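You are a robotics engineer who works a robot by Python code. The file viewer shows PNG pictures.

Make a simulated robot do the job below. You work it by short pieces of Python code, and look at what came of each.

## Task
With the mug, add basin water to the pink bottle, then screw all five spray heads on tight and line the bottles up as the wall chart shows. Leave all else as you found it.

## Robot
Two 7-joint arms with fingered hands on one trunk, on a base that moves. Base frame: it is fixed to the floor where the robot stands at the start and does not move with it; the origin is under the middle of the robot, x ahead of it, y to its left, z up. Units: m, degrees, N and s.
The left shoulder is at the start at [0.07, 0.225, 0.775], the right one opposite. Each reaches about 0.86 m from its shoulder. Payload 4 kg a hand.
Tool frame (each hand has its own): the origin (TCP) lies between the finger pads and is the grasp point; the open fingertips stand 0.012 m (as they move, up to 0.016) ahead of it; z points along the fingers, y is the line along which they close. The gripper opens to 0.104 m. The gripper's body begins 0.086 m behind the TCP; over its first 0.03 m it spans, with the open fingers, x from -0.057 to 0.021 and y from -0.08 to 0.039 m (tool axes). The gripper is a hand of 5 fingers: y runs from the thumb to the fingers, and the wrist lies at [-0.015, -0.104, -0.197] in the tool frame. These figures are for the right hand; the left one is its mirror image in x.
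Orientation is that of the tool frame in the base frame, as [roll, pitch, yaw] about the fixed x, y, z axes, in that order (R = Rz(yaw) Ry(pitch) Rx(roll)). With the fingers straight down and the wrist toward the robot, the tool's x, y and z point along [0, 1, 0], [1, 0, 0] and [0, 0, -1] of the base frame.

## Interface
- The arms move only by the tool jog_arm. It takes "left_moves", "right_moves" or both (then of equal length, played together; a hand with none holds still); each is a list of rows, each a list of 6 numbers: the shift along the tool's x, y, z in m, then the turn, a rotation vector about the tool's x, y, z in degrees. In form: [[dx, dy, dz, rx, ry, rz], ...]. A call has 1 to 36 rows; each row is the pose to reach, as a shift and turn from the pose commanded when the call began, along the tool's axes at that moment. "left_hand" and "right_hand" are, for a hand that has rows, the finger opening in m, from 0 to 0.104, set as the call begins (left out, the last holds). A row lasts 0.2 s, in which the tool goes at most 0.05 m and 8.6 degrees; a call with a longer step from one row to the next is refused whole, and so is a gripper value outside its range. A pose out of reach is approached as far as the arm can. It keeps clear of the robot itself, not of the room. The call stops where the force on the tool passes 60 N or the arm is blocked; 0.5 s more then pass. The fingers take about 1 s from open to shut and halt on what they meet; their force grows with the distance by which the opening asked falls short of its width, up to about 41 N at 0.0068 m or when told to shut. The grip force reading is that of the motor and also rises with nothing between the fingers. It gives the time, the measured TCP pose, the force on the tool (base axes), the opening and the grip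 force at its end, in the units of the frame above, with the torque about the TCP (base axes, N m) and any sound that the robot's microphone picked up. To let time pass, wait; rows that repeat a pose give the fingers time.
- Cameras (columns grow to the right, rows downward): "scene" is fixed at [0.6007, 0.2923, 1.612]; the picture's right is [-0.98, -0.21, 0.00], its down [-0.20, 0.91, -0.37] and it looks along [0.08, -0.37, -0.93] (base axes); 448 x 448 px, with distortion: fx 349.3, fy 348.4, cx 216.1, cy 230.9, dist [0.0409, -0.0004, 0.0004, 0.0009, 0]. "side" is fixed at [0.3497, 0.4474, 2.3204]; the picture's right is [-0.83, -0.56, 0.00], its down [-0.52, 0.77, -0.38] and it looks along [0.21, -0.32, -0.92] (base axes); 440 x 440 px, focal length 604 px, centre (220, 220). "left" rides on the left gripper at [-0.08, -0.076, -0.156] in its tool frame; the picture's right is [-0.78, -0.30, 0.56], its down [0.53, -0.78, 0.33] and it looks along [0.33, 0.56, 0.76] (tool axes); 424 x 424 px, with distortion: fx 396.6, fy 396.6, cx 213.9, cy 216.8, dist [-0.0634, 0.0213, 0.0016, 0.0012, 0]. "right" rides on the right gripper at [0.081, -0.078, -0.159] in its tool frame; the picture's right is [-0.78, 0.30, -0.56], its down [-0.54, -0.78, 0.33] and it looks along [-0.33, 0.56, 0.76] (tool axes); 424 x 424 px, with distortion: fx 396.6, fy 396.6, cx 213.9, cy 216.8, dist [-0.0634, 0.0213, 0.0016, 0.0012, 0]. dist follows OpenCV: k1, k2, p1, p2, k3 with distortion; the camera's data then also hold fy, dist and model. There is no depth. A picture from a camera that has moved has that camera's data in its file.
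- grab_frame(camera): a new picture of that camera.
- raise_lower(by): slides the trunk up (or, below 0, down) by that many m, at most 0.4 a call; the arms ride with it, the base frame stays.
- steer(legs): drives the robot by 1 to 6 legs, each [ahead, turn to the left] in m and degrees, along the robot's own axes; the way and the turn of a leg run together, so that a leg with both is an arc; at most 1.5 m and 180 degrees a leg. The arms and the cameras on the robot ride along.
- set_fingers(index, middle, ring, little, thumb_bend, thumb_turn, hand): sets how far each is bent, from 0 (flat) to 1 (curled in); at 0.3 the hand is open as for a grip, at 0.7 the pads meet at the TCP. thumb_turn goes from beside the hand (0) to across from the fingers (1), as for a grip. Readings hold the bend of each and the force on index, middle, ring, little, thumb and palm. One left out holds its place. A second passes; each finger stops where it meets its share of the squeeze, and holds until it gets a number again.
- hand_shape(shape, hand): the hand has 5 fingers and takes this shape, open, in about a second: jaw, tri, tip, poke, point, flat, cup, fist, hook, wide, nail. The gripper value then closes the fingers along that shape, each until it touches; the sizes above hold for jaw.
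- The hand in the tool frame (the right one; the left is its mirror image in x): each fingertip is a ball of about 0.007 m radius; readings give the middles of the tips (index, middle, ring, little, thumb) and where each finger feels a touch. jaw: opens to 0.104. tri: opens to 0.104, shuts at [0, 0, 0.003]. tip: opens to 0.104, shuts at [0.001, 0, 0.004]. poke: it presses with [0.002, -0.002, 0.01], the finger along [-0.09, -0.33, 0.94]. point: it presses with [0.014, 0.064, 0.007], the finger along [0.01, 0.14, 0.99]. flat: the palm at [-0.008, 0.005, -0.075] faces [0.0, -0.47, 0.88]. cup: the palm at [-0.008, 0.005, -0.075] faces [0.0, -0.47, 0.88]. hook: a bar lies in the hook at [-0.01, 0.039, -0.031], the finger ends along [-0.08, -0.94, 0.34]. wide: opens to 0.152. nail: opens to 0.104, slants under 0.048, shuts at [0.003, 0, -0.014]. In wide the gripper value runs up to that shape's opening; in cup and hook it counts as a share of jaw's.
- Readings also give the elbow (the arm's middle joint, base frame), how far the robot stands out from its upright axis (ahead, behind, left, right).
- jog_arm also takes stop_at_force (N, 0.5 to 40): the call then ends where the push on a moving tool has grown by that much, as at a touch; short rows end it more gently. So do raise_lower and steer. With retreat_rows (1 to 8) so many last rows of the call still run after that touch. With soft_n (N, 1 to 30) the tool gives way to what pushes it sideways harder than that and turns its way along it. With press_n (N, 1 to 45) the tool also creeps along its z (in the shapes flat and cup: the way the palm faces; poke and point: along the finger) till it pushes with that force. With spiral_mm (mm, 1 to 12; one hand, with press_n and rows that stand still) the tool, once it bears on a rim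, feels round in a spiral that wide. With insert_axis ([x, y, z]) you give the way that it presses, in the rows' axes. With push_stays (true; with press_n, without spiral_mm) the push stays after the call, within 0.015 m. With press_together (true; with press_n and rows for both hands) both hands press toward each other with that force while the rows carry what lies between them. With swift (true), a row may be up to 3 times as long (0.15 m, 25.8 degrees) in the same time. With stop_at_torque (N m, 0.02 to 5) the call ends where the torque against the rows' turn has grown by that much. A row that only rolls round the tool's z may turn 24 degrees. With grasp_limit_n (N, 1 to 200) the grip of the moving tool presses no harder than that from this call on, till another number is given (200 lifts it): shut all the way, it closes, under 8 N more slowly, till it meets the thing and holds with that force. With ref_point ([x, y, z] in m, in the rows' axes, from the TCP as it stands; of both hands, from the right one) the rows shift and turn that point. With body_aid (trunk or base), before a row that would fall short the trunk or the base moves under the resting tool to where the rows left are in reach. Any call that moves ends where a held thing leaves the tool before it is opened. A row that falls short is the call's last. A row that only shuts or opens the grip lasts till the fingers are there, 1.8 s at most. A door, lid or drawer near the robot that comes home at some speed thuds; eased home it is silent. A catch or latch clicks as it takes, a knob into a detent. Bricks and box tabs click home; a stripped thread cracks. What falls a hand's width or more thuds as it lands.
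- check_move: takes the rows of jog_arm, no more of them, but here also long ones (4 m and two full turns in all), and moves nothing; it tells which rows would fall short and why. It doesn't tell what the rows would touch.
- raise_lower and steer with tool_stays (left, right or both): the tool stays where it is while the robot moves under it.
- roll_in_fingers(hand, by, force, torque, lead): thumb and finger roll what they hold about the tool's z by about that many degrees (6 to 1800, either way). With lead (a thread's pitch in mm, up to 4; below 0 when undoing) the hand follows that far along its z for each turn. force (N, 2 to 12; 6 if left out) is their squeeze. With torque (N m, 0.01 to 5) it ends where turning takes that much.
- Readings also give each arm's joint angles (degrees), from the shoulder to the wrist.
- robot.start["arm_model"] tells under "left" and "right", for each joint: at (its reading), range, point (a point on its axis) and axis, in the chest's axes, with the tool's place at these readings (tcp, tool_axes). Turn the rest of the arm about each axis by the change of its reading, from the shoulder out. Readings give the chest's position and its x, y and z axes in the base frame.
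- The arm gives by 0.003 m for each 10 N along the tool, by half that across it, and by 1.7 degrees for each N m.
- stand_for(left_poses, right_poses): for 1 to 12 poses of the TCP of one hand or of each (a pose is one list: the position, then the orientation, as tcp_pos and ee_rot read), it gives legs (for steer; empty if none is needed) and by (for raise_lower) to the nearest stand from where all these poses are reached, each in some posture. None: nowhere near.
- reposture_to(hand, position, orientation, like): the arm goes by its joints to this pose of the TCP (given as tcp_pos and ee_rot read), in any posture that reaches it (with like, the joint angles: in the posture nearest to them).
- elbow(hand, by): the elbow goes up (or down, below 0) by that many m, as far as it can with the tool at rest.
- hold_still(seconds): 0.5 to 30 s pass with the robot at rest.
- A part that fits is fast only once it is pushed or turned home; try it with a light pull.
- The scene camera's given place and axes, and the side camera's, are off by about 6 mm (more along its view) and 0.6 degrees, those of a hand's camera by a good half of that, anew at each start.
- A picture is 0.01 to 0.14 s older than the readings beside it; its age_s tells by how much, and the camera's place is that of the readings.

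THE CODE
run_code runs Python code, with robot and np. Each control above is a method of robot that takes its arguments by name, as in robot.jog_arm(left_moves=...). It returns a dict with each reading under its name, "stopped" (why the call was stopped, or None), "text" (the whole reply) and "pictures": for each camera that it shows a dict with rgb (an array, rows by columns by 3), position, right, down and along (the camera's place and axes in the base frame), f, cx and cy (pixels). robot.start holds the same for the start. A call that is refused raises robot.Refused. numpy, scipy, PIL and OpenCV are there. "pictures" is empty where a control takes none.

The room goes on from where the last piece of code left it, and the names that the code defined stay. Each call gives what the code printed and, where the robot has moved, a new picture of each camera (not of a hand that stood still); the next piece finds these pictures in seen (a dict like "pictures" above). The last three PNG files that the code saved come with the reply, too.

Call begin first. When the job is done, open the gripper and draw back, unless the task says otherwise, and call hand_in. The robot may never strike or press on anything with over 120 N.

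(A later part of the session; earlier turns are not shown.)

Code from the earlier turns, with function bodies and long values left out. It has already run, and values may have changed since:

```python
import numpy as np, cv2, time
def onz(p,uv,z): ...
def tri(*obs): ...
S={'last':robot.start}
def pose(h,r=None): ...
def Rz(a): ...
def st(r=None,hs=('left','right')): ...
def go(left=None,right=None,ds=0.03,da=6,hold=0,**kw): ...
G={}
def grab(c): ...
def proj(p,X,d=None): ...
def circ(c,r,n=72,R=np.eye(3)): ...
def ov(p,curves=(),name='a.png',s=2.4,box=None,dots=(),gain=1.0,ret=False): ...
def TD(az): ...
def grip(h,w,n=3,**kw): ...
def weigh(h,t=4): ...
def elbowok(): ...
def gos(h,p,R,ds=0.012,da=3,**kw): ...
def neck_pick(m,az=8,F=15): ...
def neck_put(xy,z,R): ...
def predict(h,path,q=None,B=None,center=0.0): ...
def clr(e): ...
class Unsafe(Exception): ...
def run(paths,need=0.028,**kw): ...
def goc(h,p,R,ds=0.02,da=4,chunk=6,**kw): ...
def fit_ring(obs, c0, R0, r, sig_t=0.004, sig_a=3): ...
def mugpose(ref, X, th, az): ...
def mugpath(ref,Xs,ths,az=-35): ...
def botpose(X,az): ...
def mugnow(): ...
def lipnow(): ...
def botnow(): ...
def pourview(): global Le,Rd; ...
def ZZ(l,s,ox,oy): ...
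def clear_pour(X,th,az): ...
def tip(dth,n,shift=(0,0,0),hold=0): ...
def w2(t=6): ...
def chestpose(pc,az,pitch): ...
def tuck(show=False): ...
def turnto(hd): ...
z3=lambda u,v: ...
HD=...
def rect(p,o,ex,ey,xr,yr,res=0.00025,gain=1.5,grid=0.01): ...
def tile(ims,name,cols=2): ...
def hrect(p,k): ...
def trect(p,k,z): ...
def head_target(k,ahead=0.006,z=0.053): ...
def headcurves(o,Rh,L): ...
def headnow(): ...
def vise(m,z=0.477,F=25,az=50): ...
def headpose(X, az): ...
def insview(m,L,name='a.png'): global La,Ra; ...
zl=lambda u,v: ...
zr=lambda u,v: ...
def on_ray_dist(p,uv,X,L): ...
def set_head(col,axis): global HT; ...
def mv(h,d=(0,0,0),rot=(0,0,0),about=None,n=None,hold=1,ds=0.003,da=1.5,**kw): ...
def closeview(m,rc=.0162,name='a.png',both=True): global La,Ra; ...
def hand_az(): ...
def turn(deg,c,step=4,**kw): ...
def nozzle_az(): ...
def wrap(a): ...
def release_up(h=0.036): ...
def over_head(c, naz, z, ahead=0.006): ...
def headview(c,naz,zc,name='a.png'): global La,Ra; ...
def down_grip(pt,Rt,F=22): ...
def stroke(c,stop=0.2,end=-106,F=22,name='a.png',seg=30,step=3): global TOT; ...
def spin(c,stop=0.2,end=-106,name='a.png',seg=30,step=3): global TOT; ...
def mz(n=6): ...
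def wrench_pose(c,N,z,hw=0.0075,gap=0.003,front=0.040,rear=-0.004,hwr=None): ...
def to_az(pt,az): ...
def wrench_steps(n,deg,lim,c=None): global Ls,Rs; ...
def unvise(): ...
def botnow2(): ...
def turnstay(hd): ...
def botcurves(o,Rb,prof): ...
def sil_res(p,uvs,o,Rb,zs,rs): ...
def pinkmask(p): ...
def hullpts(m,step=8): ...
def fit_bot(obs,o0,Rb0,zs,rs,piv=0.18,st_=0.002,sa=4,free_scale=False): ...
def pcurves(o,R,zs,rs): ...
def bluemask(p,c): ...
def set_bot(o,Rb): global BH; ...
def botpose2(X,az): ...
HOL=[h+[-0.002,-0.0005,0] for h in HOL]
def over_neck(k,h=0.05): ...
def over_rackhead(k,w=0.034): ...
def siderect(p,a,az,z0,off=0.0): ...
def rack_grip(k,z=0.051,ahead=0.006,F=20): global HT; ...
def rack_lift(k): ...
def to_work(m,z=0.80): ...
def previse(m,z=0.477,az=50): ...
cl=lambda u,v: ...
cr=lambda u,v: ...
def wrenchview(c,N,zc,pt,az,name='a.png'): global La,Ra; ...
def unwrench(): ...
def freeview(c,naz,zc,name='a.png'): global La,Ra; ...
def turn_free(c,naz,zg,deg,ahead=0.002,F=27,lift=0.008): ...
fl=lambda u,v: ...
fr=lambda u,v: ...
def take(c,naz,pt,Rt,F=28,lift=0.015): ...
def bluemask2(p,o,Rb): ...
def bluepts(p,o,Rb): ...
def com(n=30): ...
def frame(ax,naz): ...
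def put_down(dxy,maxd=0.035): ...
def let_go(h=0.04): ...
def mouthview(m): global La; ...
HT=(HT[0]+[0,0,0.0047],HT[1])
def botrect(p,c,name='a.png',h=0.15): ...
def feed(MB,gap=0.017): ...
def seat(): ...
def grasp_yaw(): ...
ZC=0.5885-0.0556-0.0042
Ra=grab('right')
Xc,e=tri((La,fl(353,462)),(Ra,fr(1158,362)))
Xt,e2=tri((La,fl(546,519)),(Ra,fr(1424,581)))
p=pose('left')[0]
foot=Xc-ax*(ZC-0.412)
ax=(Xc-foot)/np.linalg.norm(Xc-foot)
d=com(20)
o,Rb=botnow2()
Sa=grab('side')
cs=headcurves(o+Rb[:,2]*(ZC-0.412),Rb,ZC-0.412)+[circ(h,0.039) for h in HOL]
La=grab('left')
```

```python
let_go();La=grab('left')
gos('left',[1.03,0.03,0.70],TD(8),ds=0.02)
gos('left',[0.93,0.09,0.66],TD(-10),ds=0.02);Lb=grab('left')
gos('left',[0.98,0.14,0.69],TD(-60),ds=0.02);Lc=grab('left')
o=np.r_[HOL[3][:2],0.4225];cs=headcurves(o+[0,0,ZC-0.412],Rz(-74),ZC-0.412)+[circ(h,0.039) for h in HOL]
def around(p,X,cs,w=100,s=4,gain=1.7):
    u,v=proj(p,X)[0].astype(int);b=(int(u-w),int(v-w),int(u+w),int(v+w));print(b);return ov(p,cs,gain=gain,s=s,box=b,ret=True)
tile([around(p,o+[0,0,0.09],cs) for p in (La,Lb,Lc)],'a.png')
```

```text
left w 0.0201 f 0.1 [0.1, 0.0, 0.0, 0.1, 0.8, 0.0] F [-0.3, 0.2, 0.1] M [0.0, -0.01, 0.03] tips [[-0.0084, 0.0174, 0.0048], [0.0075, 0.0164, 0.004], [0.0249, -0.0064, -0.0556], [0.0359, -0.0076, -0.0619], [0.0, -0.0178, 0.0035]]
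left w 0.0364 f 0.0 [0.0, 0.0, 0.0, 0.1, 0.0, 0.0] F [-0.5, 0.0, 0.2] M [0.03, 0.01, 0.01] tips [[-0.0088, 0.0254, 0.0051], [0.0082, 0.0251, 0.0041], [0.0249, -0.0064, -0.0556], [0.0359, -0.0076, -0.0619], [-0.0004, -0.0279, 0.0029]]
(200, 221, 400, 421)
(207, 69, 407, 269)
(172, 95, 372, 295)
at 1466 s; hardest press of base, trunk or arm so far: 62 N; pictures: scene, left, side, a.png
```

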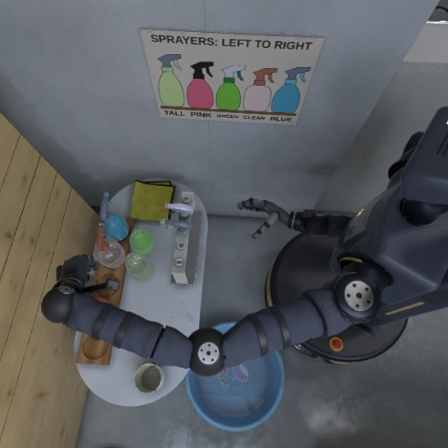

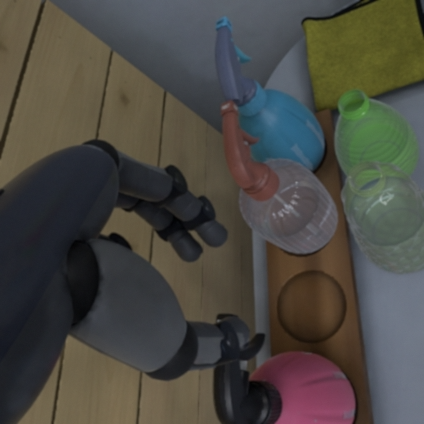

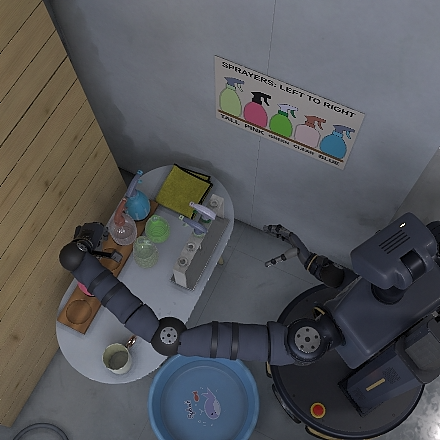

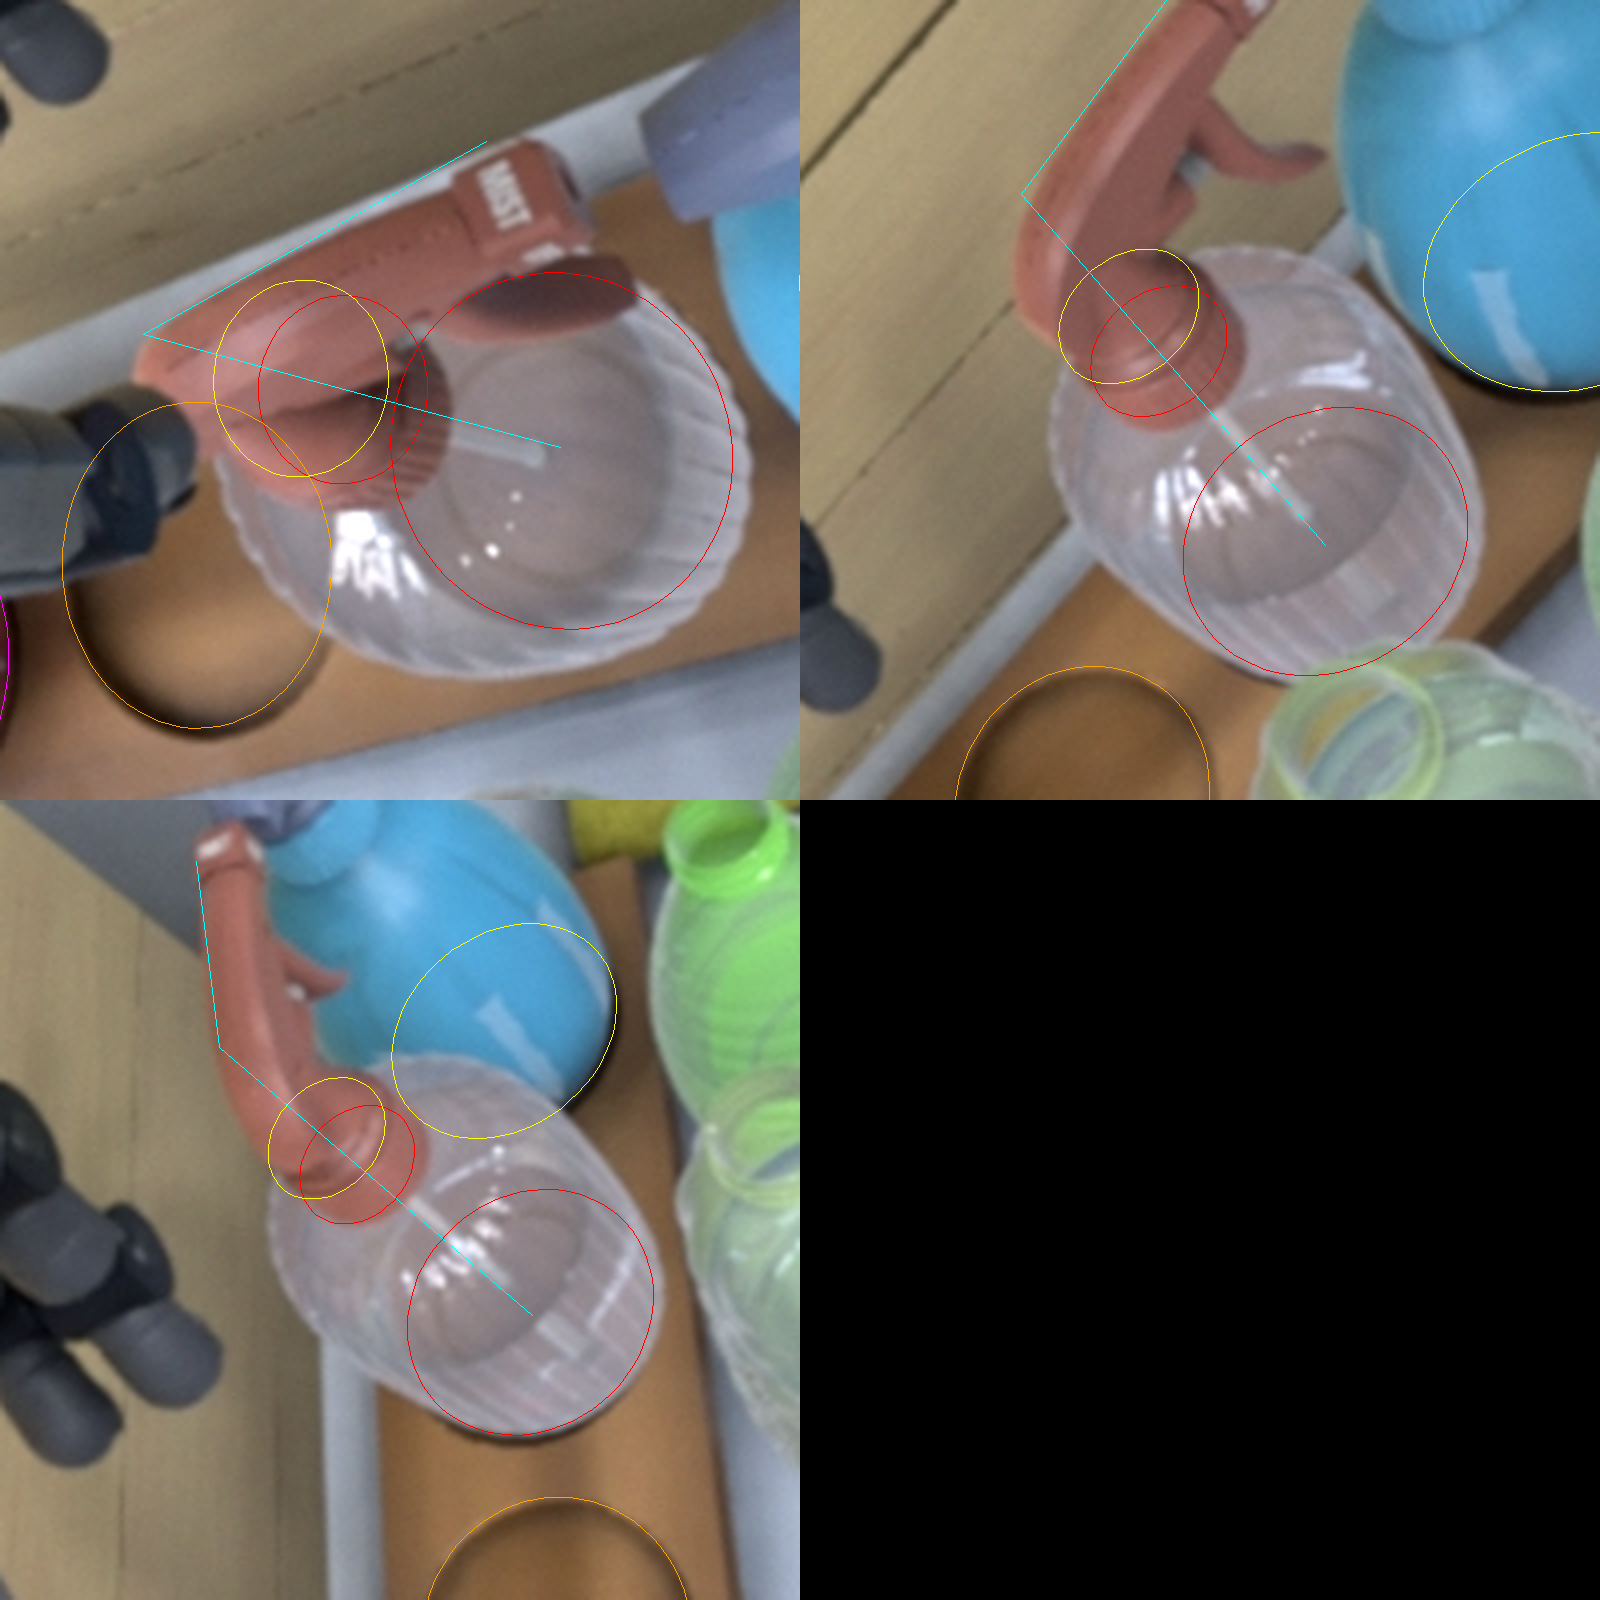

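```python
X,e=tri((La,ZZ([(364,415)],4,200,221)[0]),(Lb,ZZ([(376,362)],4,207,69)[0]),(Lc,ZZ([(369,359)],4,172,95)[0]));print('collar',X,e,'foot z',X[2]-(ZC-0.412))
X2,e=tri((La,ZZ([(512,190)],4,200,221)[0]),(Lc,ZZ([(215,48)],4,172,95)[0]));print('nozzle',X2,e,X2-X)
gos('left',[0.935,0.06,0.70],TD(0),ds=0.02)
Lb,La=over_neck('tall')
```

```text
collar [1.0386 0.0131 0.537 ] [0.0012, 0.0006, 0.0013] foot z 0.42027165735638056
nozzle [ 1.0511 -0.0397  0.6019] [0.0009, 0.0009] [ 0.0125 -0.0529  0.0649]
left w 0.0467 f 0.0 [0.0, 0.1, 0.1, 0.0, 0.0, 0.0] F [0.3, 0.5, -0.4] M [0.0, 0.0, 0.05] tips [[-0.0088, 0.0316, 0.0058], [0.0078, 0.0317, 0.0041], [0.0249, -0.0064, -0.0556], [0.0359, -0.0076, -0.0619], [0.0, -0.0336, 0.0029]]
(np.int64(245), np.int64(265), np.int64(345), np.int64(365))
(np.int64(204), np.int64(243), np.int64(304), np.int64(343))
left p [0.9315 0.0357 0.6225] rot [-179.6, 0.0, 98.0] F [0.0, -0.4, 0.4] M [0.0, 0.01, -0.04] w 0.0467 ff [0.1, 0.1, 0.1, 0.1, 0.1, 0.0] q [98.8, 59.5, -103.0, 92.1, 59.9, -68.8, 69.7] elb [0.6285, 0.2754, 0.8496]
t 1476.6 base [0.2064, -0.1019, -21.5] chest [0.2087, -0.099, 0.8263]
at 1477 s; hardest press of base, trunk or arm so far: 62 N; pictures: scene, left, side, a.png
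```

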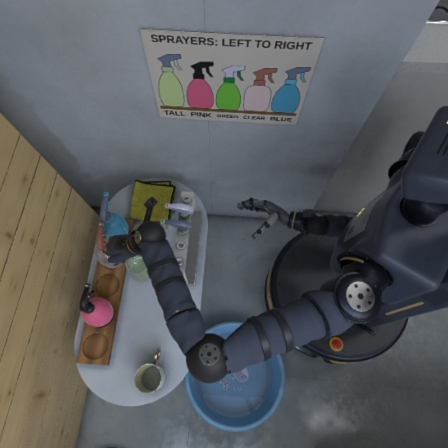

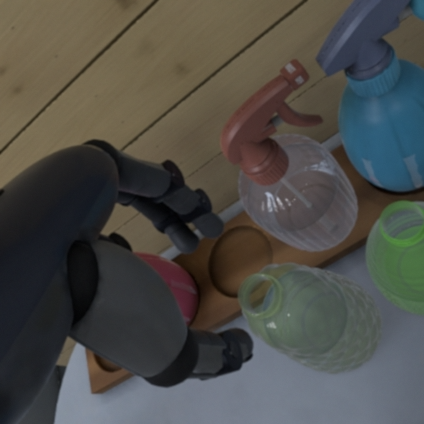

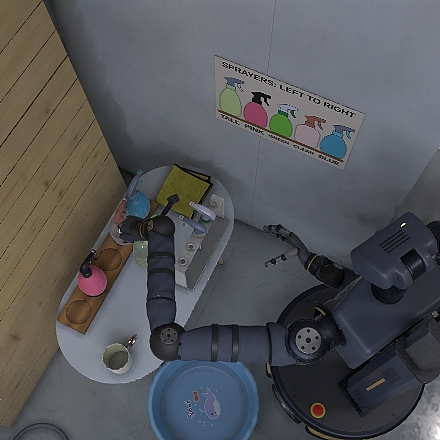

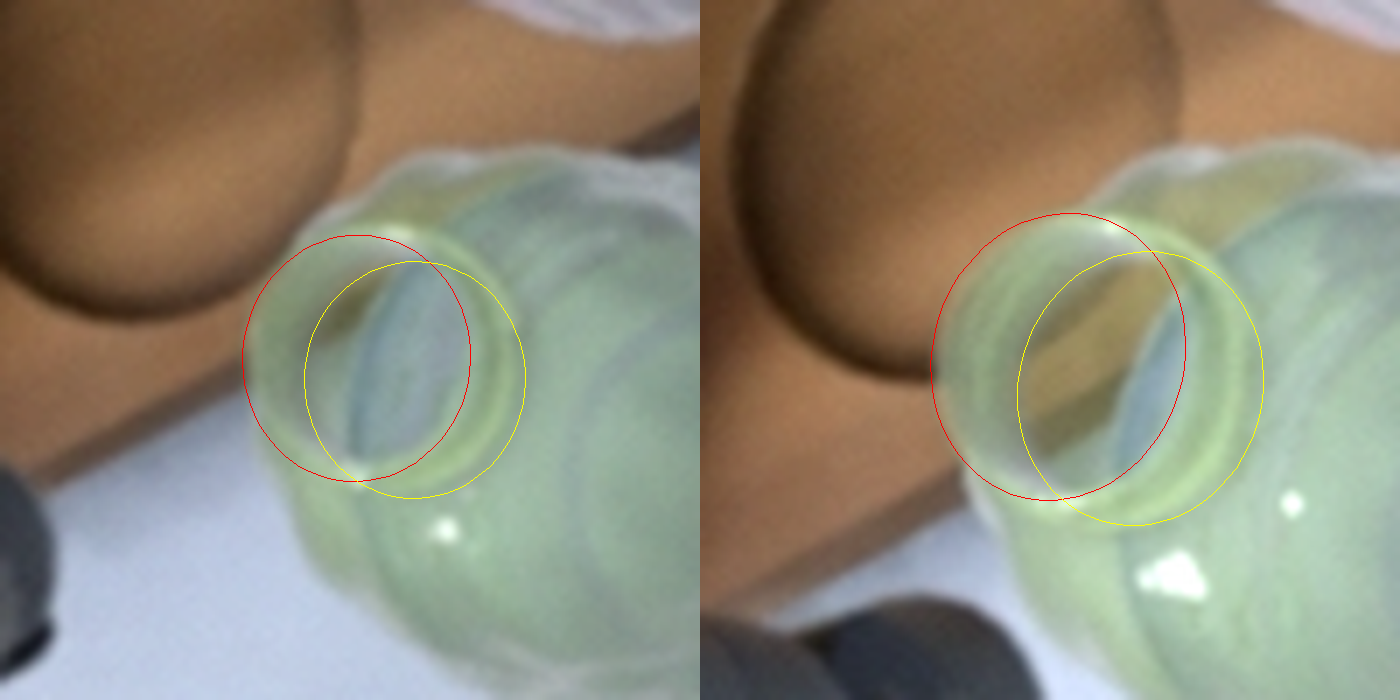

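```python
p,R=neck_pick(G['tall']+[0.0003,-0.0005,0],F=21)
r=mv('left',[0,0,0.012],ds=0.002,hold=1);weigh('left',1.5);st(hs=['left'])
```

```text
settled left [-0.0002 -0.0007 -0.0004] [-0.5 -0.4 -0.5]
left w 0.0134 f 20.9 [11.0, 11.7, 0.0, 0.1, 19.6, 0.0] F [0.3, -1.1, 1.6] M [0.0, -0.13, -0.02] tips [[-0.0101, 0.0119, 0.0044], [0.0102, 0.0164, 0.0035], [0.0248, -0.0052, -0.0651], [0.0369, -0.0062, -0.0703], [0.0019, -0.0175, 0.0024]]
left mean F [-0.38, -0.02, -4.32] M [0.02, -0.02, -0.01] ff [11.3, 13.6, 0.1, 0.1, 20.3, 0.1]
left p [0.9328 0.0332 0.5827] rot [179.9, 0.5, 97.5] F [0.4, -0.7, -4.5] M [0.02, -0.02, -0.01] w 0.0133 ff [11.3, 13.6, 0.1, 0.1, 20.3, 0.1] q [93.5, 59.3, -103.6, 91.6, 55.7, -63.9, 72.9] elb [0.6279, 0.2716, 0.8362]
t 1487.5 base [0.2064, -0.1019, -21.5] chest [0.208, -0.0996, 0.8299]
at 1487 s; hardest press of base, trunk or arm so far: 62 N; pictures: scene, left, side
```

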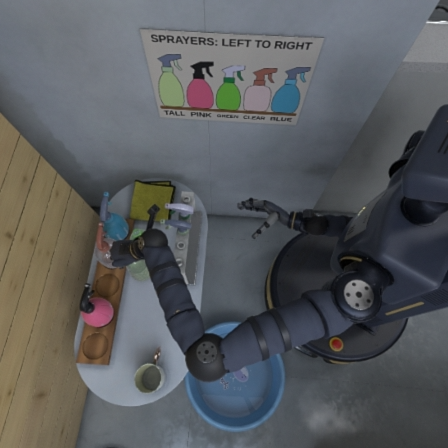

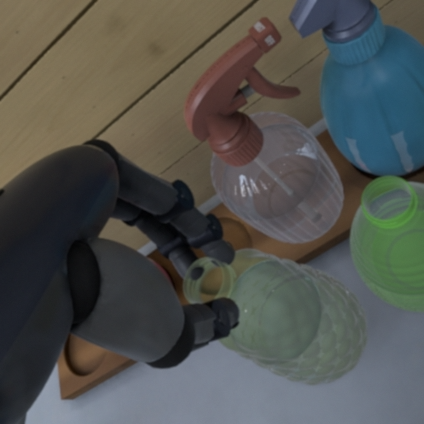

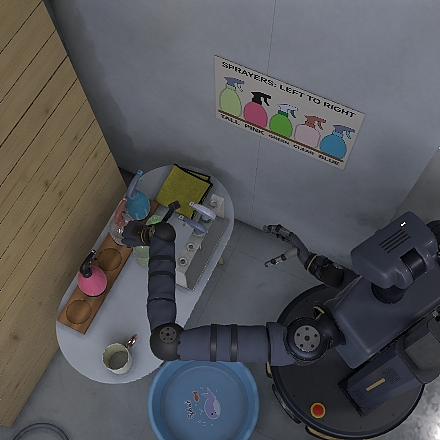

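```python
R=TD(8);z=pose('left')[0][2]+0.003
gos('left',[0.895,0.155,z],R,ds=0.008)
turnstay(-12)
gos('left',[0.759,0.183,z],R,ds=0.008)
r=go(left=([0.759,0.183,G['tall'][2]-0.009],R),ds=0.0015,stop_at_force=3)
f=weigh('left',0.6)
for i in range(4):
    if f>-1.2: break
    r=mv('left',[0,0,-0.0008],n=2,hold=2);f=weigh('left',0.6)
st(hs=['left']);grip('left',0.032);grip('left',0.05,n=2);r=mv('left',[0,0,0.05],ds=0.008)
m=np.array([0.754,0.183,0.5737]);b=mouthview(m)
```

```text
base [0.207, -0.0975, -12.1] clr 0.171 0.201
STOPPED: stopped in row 13 (left hand): the force on the tool changed by as much as was asked; the commanded pose now lies on the row's line, as far along as the tool got
left mean F [-0.3, -0.43, -2.06] M [0.0, -0.01, 0.02] ff [14.9, 13.3, 0.0, 0.1, 20.8, 0.0]
left mean F [-0.45, -0.39, 0.0] M [-0.01, -0.01, 0.01] ff [12.3, 12.1, 0.0, 0.0, 20.4, 0.1]
left p [0.7586 0.1833 0.5713] rot [179.7, 0.0, 97.7] F [-0.8, 0.5, -0.1] M [-0.01, -0.01, 0.01] w 0.0131 ff [12.3, 12.1, 0.0, 0.0, 20.4, 0.1] q [91.1, 83.3, -102.7, 122.7, 48.3, -64.2, 71.2] elb [0.4526, 0.4121, 0.822]
t 1505.8 base [0.207, -0.0975, -12.1] chest [0.2105, -0.1007, 0.8271]
left w 0.0339 f 0.0 [0.0, 0.0, 0.1, 0.0, 0.0, 0.0] F [-0.4, 0.6, 0.1] M [0.02, 0.02, 0.02] tips [[-0.0079, 0.0235, 0.0042], [0.0092, 0.023, 0.0032], [0.025, -0.0068, -0.0558], [0.0372, -0.0072, -0.0618], [0.0, -0.0247, 0.003]]
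left w 0.0486 f 0.0 [0.1, 0.1, 0.1, 0.0, 0.1, 0.1] F [-0.5, -1.1, 0.3] M [0.02, -0.02, 0.0] tips [[-0.0089, 0.0324, 0.0042], [0.0089, 0.0314, 0.0034], [0.025, -0.0068, -0.0558], [0.0362, -0.0076, -0.0609], [0.0001, -0.0318, 0.0021]]
(np.int64(207), np.int64(253), np.int64(307), np.int64(353))
at 1511 s; hardest press of base, trunk or arm so far: 62 N; pictures: scene, right, left, side, a.png
```

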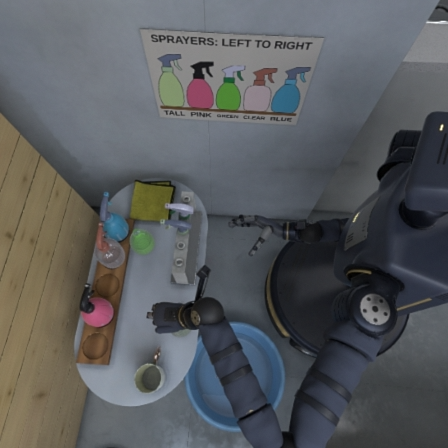

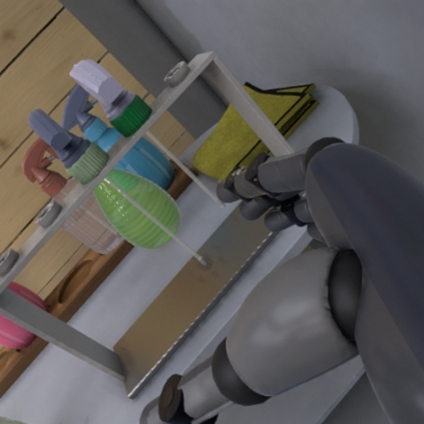

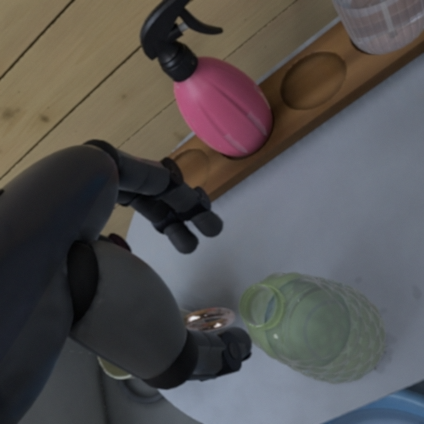

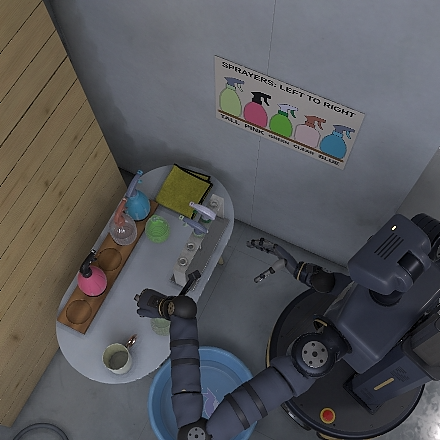

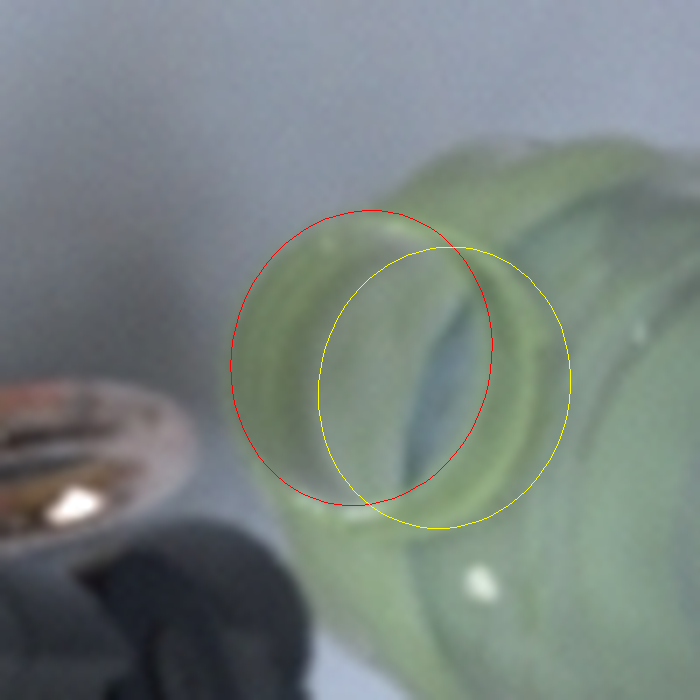

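```python
MB=onz(La,ZZ([(357,364)],7,b[0],b[1])[0],0.5737);print(MB)
Lb,La=over_rackhead('tall',w=0.033)
```

```text
[0.7533 0.1833 0.5737]
left w 0.033 f 0.1 [0.0, 0.0, 0.1, 0.0, 0.0, 0.1] F [-0.1, 0.3, 0.2] M [0.03, -0.02, 0.0] tips [[-0.0076, 0.023, 0.0036], [0.0086, 0.0226, 0.0042], [0.0241, -0.0071, -0.0552], [0.036, -0.0071, -0.0623], [-0.0003, -0.0234, 0.0027]]
settled left [-0.0018 -0.0008  0.0003] [-0.1 -0.4 -0.3]
settled left [ 0.0004 -0.0012  0.0007] [ 0.3 -0.1  0.3]
left p [ 0.8078 -0.0883  0.6577] rot [-179.7, -0.1, 9.2] F [0.3, -0.3, 0.3] M [-0.06, 0.02, -0.02] w 0.0327 ff [0.1, 0.0, 0.0, 0.0, 0.1, 0.1] q [91.2, 43.6, -86.9, 87.5, 107.2, -60.9, -28.6] elb [0.6165, 0.2591, 0.8335]
t 1524.3 base [0.207, -0.0975, -12.1] chest [0.2105, -0.1007, 0.8275]
at 1524 s; hardest press of base, trunk or arm so far: 62 N; pictures: scene, left, side, a.png
```

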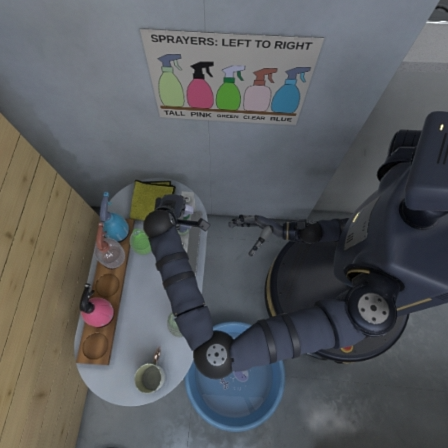

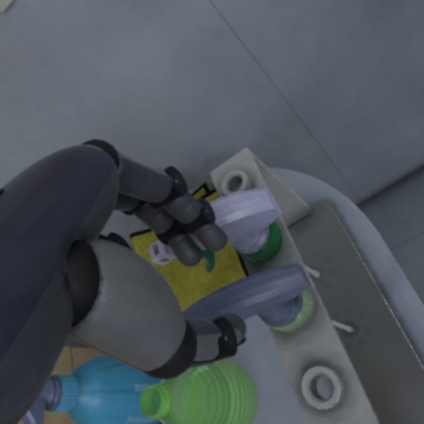

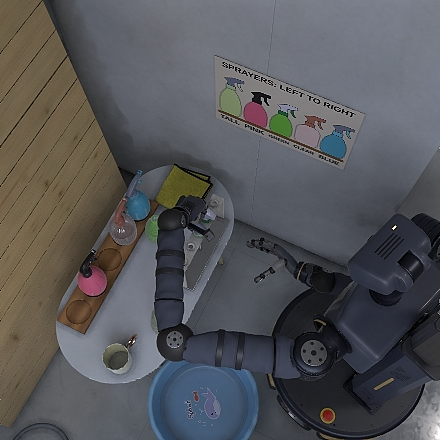

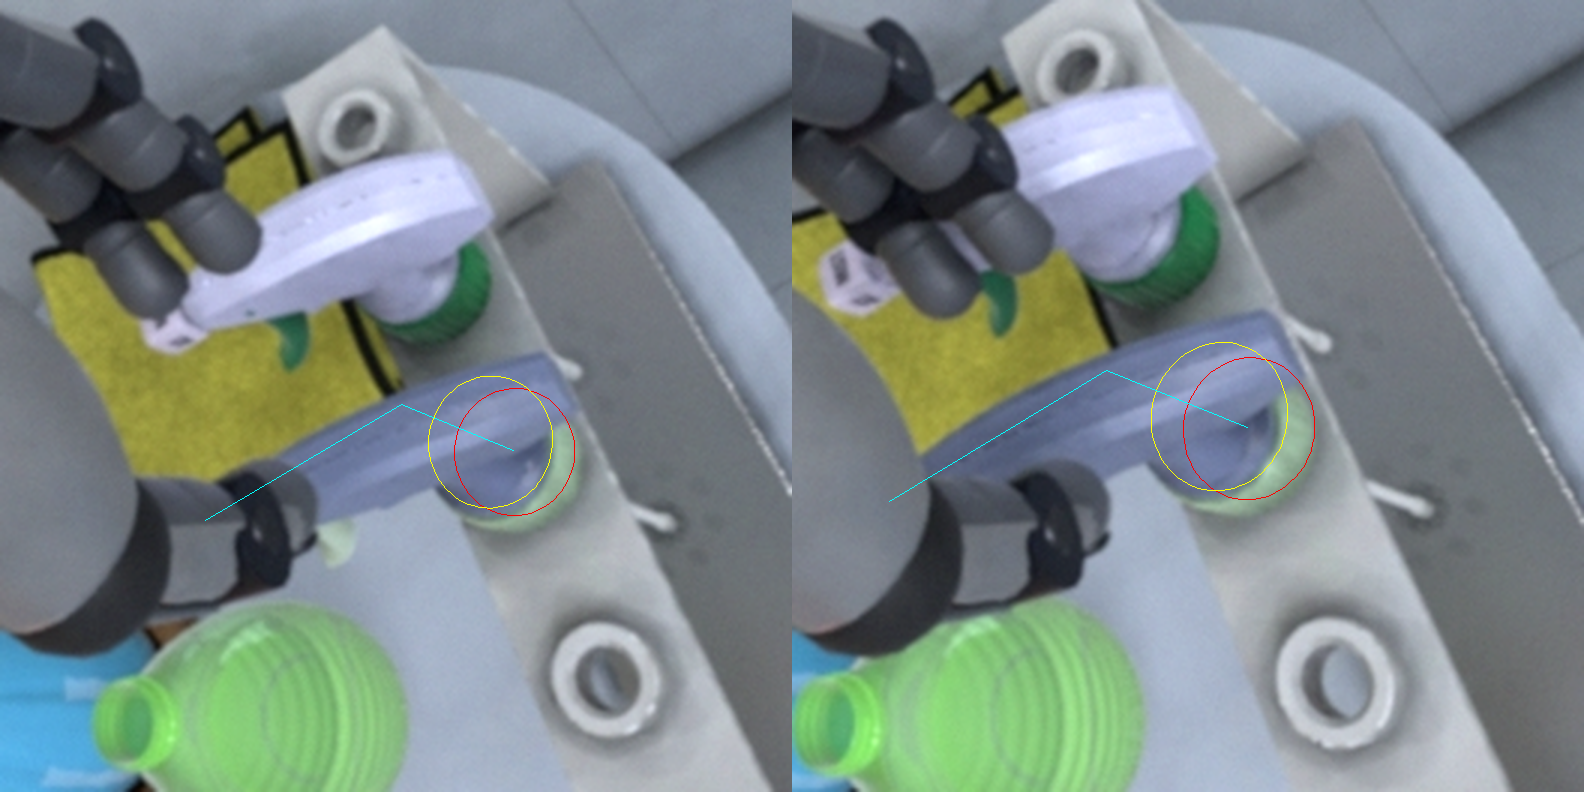

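```python
HD['tall']['a']=HD['tall']['a']+[0,0.0015];HD['tall']['L']=0.143
rack_grip('tall',z=0.051,ahead=0.005,F=23)
HT=(HT[0]+[0,-0.002,0.0047],HT[1])
rack_lift('tall')
r=mv('left',[0,0,0.022],ds=0.006,stop_at_force=2.5)
La=grab('left');ov(La,headcurves(*headnow(),0.143),'a.png',gain=1.8,s=3.5,box=(140,160,404,424))
```

```text
settled left [0.0002 0.0004 0.0006] [0.1 0.2 0. ]
left w 0.0099 f 22.6 [10.4, 11.9, 0.0, 0.0, 22.1, 0.1] F [0.1, -0.4, 0.0] M [-0.01, 0.02, 0.02] tips [[-0.0083, 0.0132, 0.0039], [0.0079, 0.012, 0.0031], [0.0239, -0.0074, -0.0628], [0.0362, -0.0063, -0.0681], [-0.0002, -0.0124, 0.0022]]
ymid 0.00010000000000000026 naz 10.382389114174632 [-0.0048  0.0003  0.0495]
left mean F [0.21, 0.09, -0.3] M [0.03, -0.03, -0.02] ff [10.4, 11.9, 0.1, 0.0, 22.2, 0.1]
left p [ 0.8049 -0.0853  0.7949] rot [-179.9, 0.2, 8.9] F [0.1, -0.1, -0.8] M [0.03, -0.03, -0.02] w 0.0101 ff [10.4, 11.9, 0.1, 0.0, 22.2, 0.1] q [103.0, 40.3, -81.0, 80.3, 113.9, -75.5, -26.4] elb [0.6202, 0.2459, 0.892]
t 1539.2 base [0.207, -0.0975, -12.1] chest [0.2105, -0.1008, 0.8273]
[[-0.007, 0.0129, 0.0028], [0.0109, 0.0122, 0.0035], [0.0246, -0.0028, -0.0651], [0.0365, -0.0062, -0.0711], [0.0018, -0.0123, 0.0036]]
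at 1541 s; hardest press of base, trunk or arm so far: 62 N; pictures: scene, left, side, a.png
```

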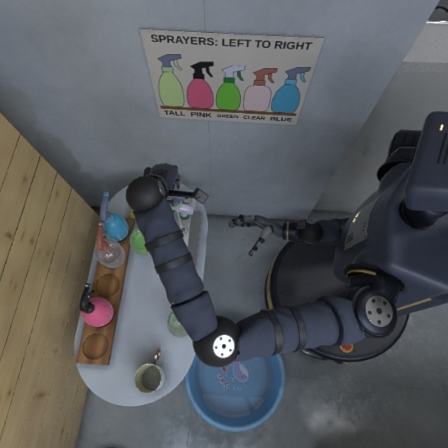

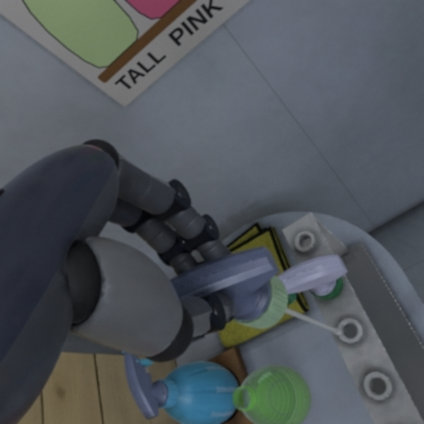

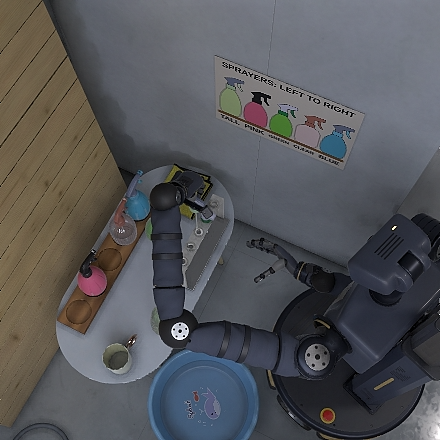

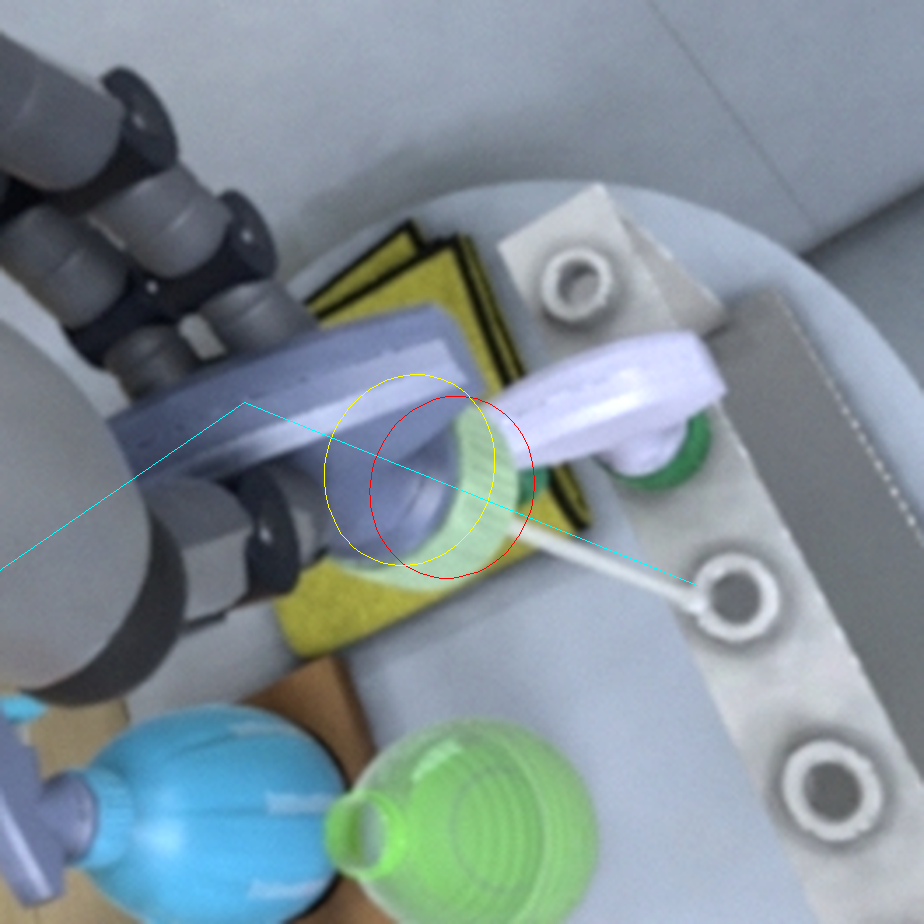

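```python
to_work(MB)
previse(MB)
Ra=grab('right');botrect(Ra,MB,h=0.175)
```

```text
settled left [-0.0023 -0.0007 -0.0003] [ 0.3  0.1 -0.1]
base [0.2087, -0.0996, 15.3] clr 0.12 0.142
left p [0.7517 0.184  0.8169] rot [179.6, -0.3, 100.1] F [-0.6, -0.5, -0.2] M [-0.02, -0.06, -0.04] w 0.0097 ff [11.7, 11.9, 0.0, 0.0, 23.6, 0.0] q [113.6, 36.2, -89.6, 93.2, 80.0, -80.5, 53.2] elb [0.417, 0.3737, 0.9369]
right p [0.6933 0.1255 0.4849] rot [179.6, -78.2, 50.3] F [-0.1, -0.1, 0.0] M [-0.05, 0.01, -0.04] w 0.1014 ff [0.0, 0.0, 0.0, 0.1, 0.1, 0.0] q [11.5, -1.0, -59.1, 87.7, -67.9, -63.6, 163.0] elb [0.4043, -0.2576, 0.5051]
t 1555.2 base [0.2087, -0.0996, 15.3] chest [0.2105, -0.1008, 0.8273]
at 1555 s; hardest press of base, trunk or arm so far: 62 N; pictures: scene, right, left, side, a.png
```

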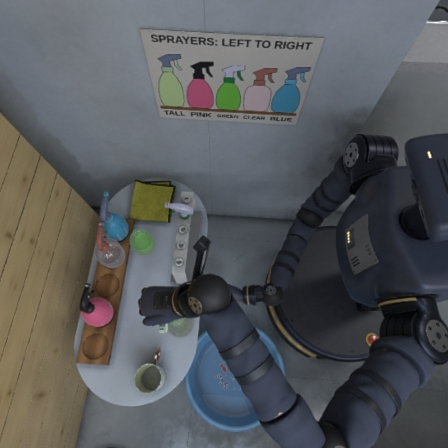

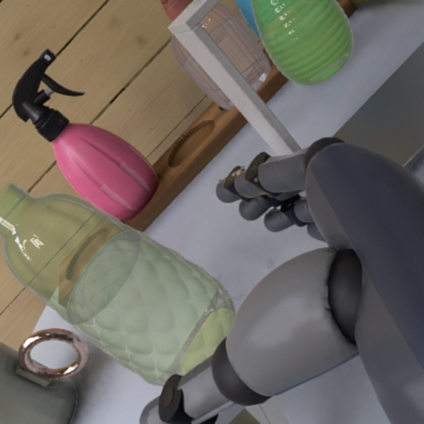

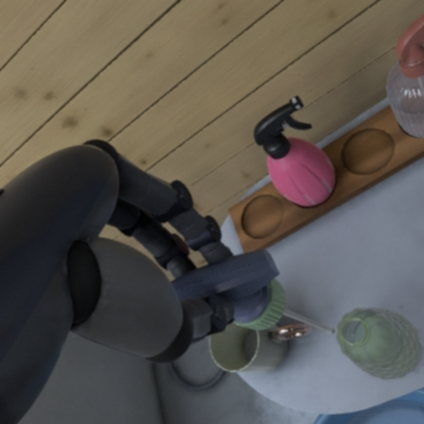

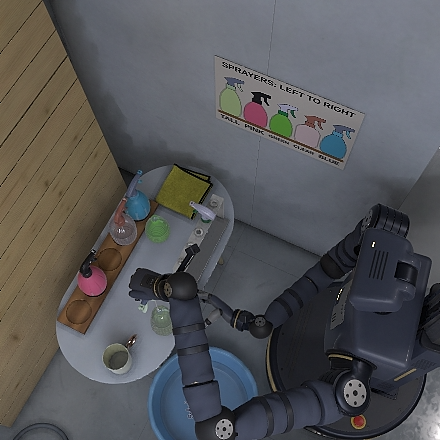

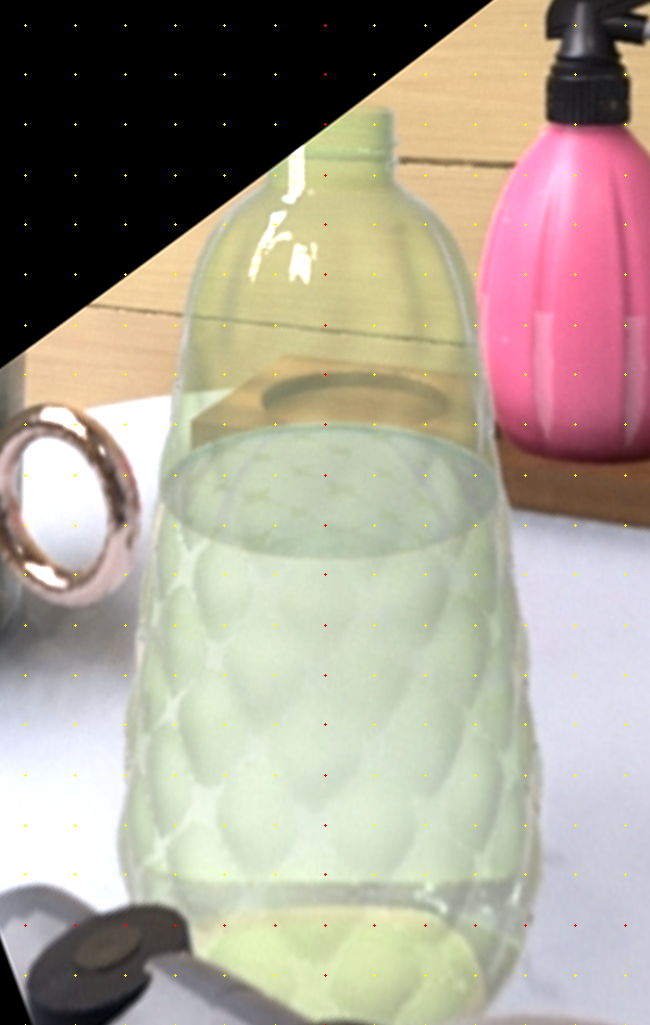

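```python
previse(MB,z=0.492)
vise(MB,z=0.492)
L=0.146
gos('left',*headpose(MB+[0,0,L+0.015],25),ds=0.01,stop_at_force=2)
def insview(m,L,name='a.png'):
    global La,Ra
    La=grab('left');Ra=grab('right');cs=headcurves(*headnow(),L)+[circ(m,.013)]
    tile([ov(La,cs,gain=1.6,s=5,box=(220,240,380,400),ret=True),ov(Ra,cs,gain=1.3,s=4,box=(0,50,200,250),ret=True)],name)
insview(MB,L);st(hs=['left'])
```

```text
left p [0.7518 0.1841 0.8168] rot [179.6, -0.3, 100.1] F [-0.1, -0.3, -0.2] M [-0.02, 0.02, 0.03] w 0.0097 ff [11.7, 11.8, 0.0, 0.0, 23.5, 0.0] q [113.6, 36.2, -89.6, 93.2, 80.0, -80.5, 53.2] elb [0.417, 0.3737, 0.9369]
right p [0.6973 0.1229 0.5015] rot [-179.0, -77.6, 49.4] F [0.6, -0.1, 0.2] M [0.05, 0.01, 0.02] w 0.1014 ff [0.0, 0.1, 0.0, 0.0, 0.0, 0.1] q [11.6, -0.7, -58.1, 90.9, -65.3, -63.5, 159.0] elb [0.4042, -0.259, 0.5058]
t 1555.7 base [0.2087, -0.0996, 15.3] chest [0.2105, -0.1007, 0.8273]
right w 0.059 f 25.5 [12.0, 6.6, 3.6, 2.2, 24.3, 0.1] F [0.7, -0.1, 1.7] M [-0.11, -0.11, 0.05] tips [[0.0063, 0.0368, 0.0036], [-0.0106, 0.0421, 0.0041], [-0.0282, 0.0424, 0.0002], [-0.0417, 0.0399, -0.0133], [0.0018, -0.0367, 0.0033]]
right p [0.7551 0.1844 0.4917] rot [177.4, -78.1, 52.4] F [0.7, -0.1, 1.7] M [-0.11, -0.11, 0.05] w 0.059 ff [12.0, 6.6, 3.6, 2.2, 24.3, 0.1] q [32.1, -5.8, -71.0, 69.1, -53.2, -69.1, 172.8] elb [0.4959, -0.2005, 0.5533]
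t 1562.8 base [0.2087, -0.0996, 15.3] chest [0.2104, -0.1007, 0.8271]
left p [0.751  0.1899 0.7904] rot [180.0, 0.0, 115.0] F [-0.9, -0.4, -0.7] M [-0.04, -0.03, 0.01] w 0.009 ff [13.2, 9.0, 0.1, 0.0, 22.4, 0.0] q [112.5, 34.1, -92.6, 94.7, 74.6, -85.8, 70.1] elb [0.4273, 0.3679, 0.936]
t 1565.1 base [0.2087, -0.0996, 15.3] chest [0.2104, -0.1007, 0.8271]
at 1565 s; hardest press of base, trunk or arm so far: 62 N; pictures: scene, right, left, side, a.png
```

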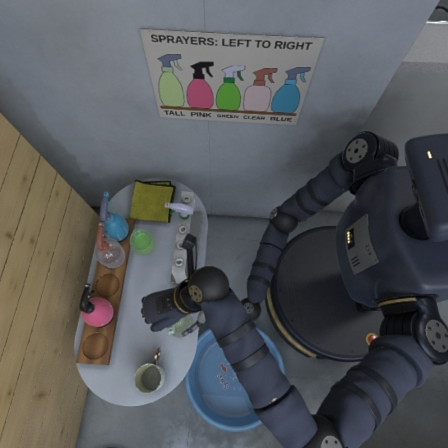

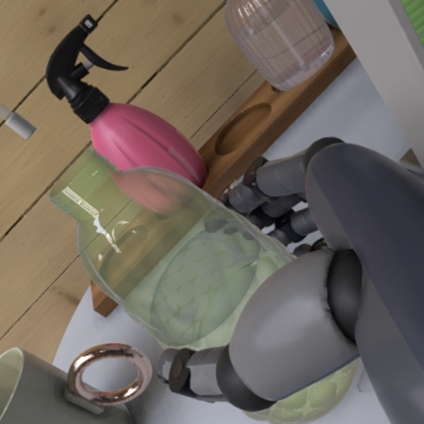

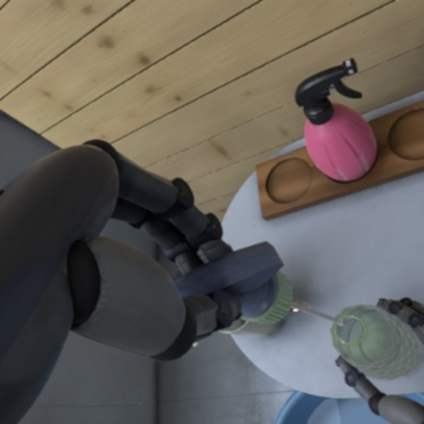

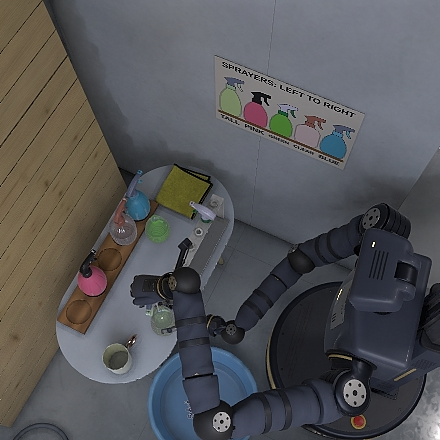

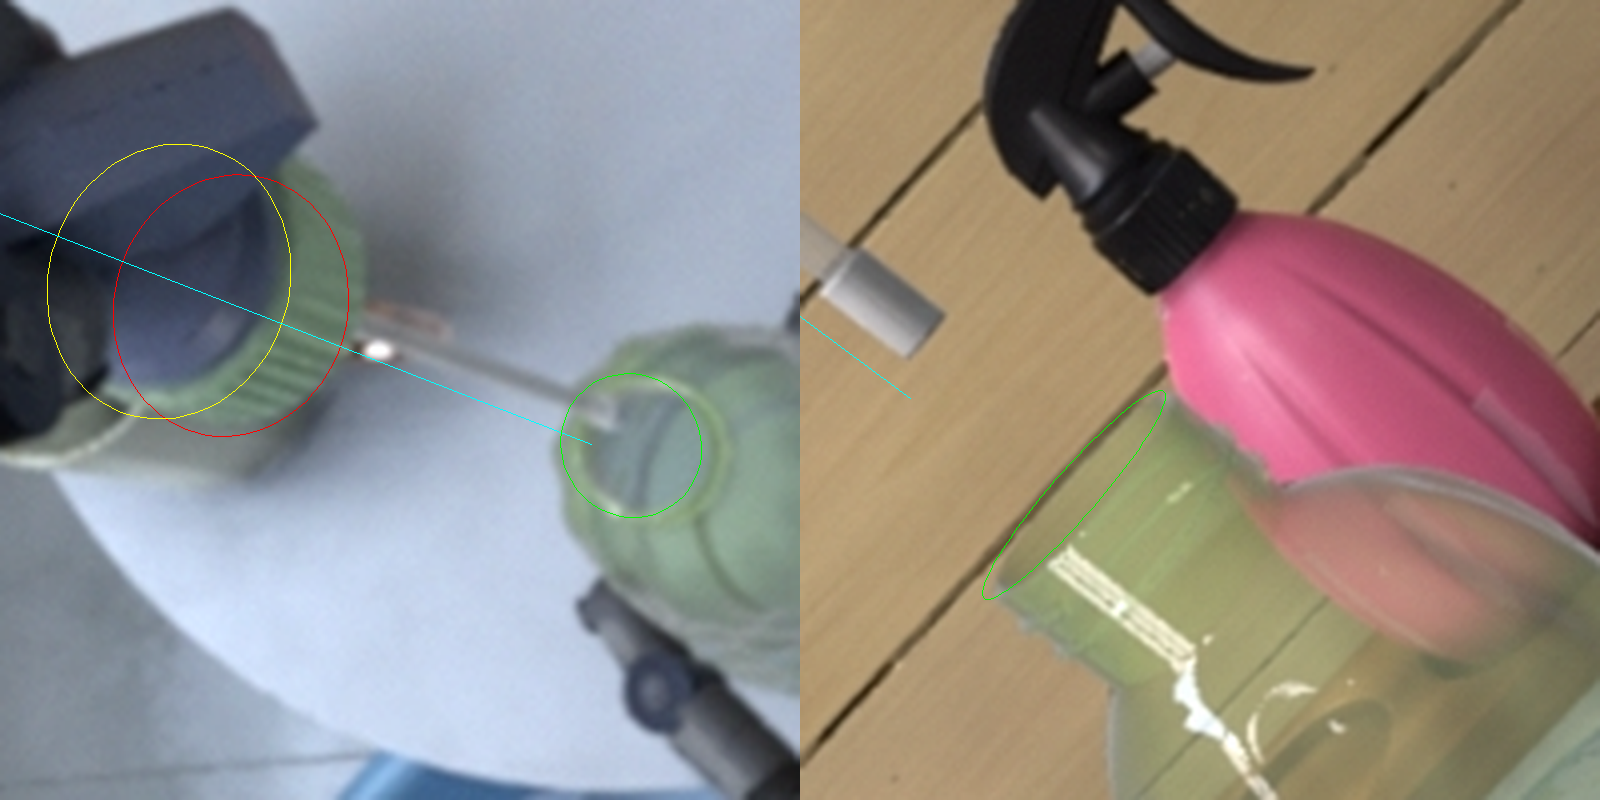

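```python
tipX,e1=tri((La,zl(606,416)),(Ra,zr(925,337)));mX,e2=tri((La,zl(638,447)),(Ra,zr(1080,492)))
col=on_ray_dist(La,zl(243,289),tipX,L);axis=(col-tipX)/np.linalg.norm(col-tipX)
print(tipX,e1,mX,e2,headnow()[0],col,axis,S['last']['left_fingertips'])
set_head(col,axis);MB=mX.copy()
d=mX-tipX;r=mv('left',[d[0],d[1],-0.007],ds=0.002,hold=2,stop_at_force=1.5)
insview(MB,L)
```

```text
[0.7562 0.1818 0.5926] [0.0002, 0.0002] [0.7529 0.1823 0.5733] [0.0004, 0.0004] [0.7515 0.1848 0.7362] [0.7526 0.1815 0.7386] [-0.0246 -0.0016  0.9997] [[-0.0083, 0.0125, 0.0036], [0.0079, 0.0106, 0.0036], [0.0246, -0.0028, -0.0651], [0.0365, -0.0062, -0.0711], [-0.0014, -0.0126, 0.0034]]
at 1567 s; hardest press of base, trunk or arm so far: 62 N; pictures: scene, left, side, a.png
```

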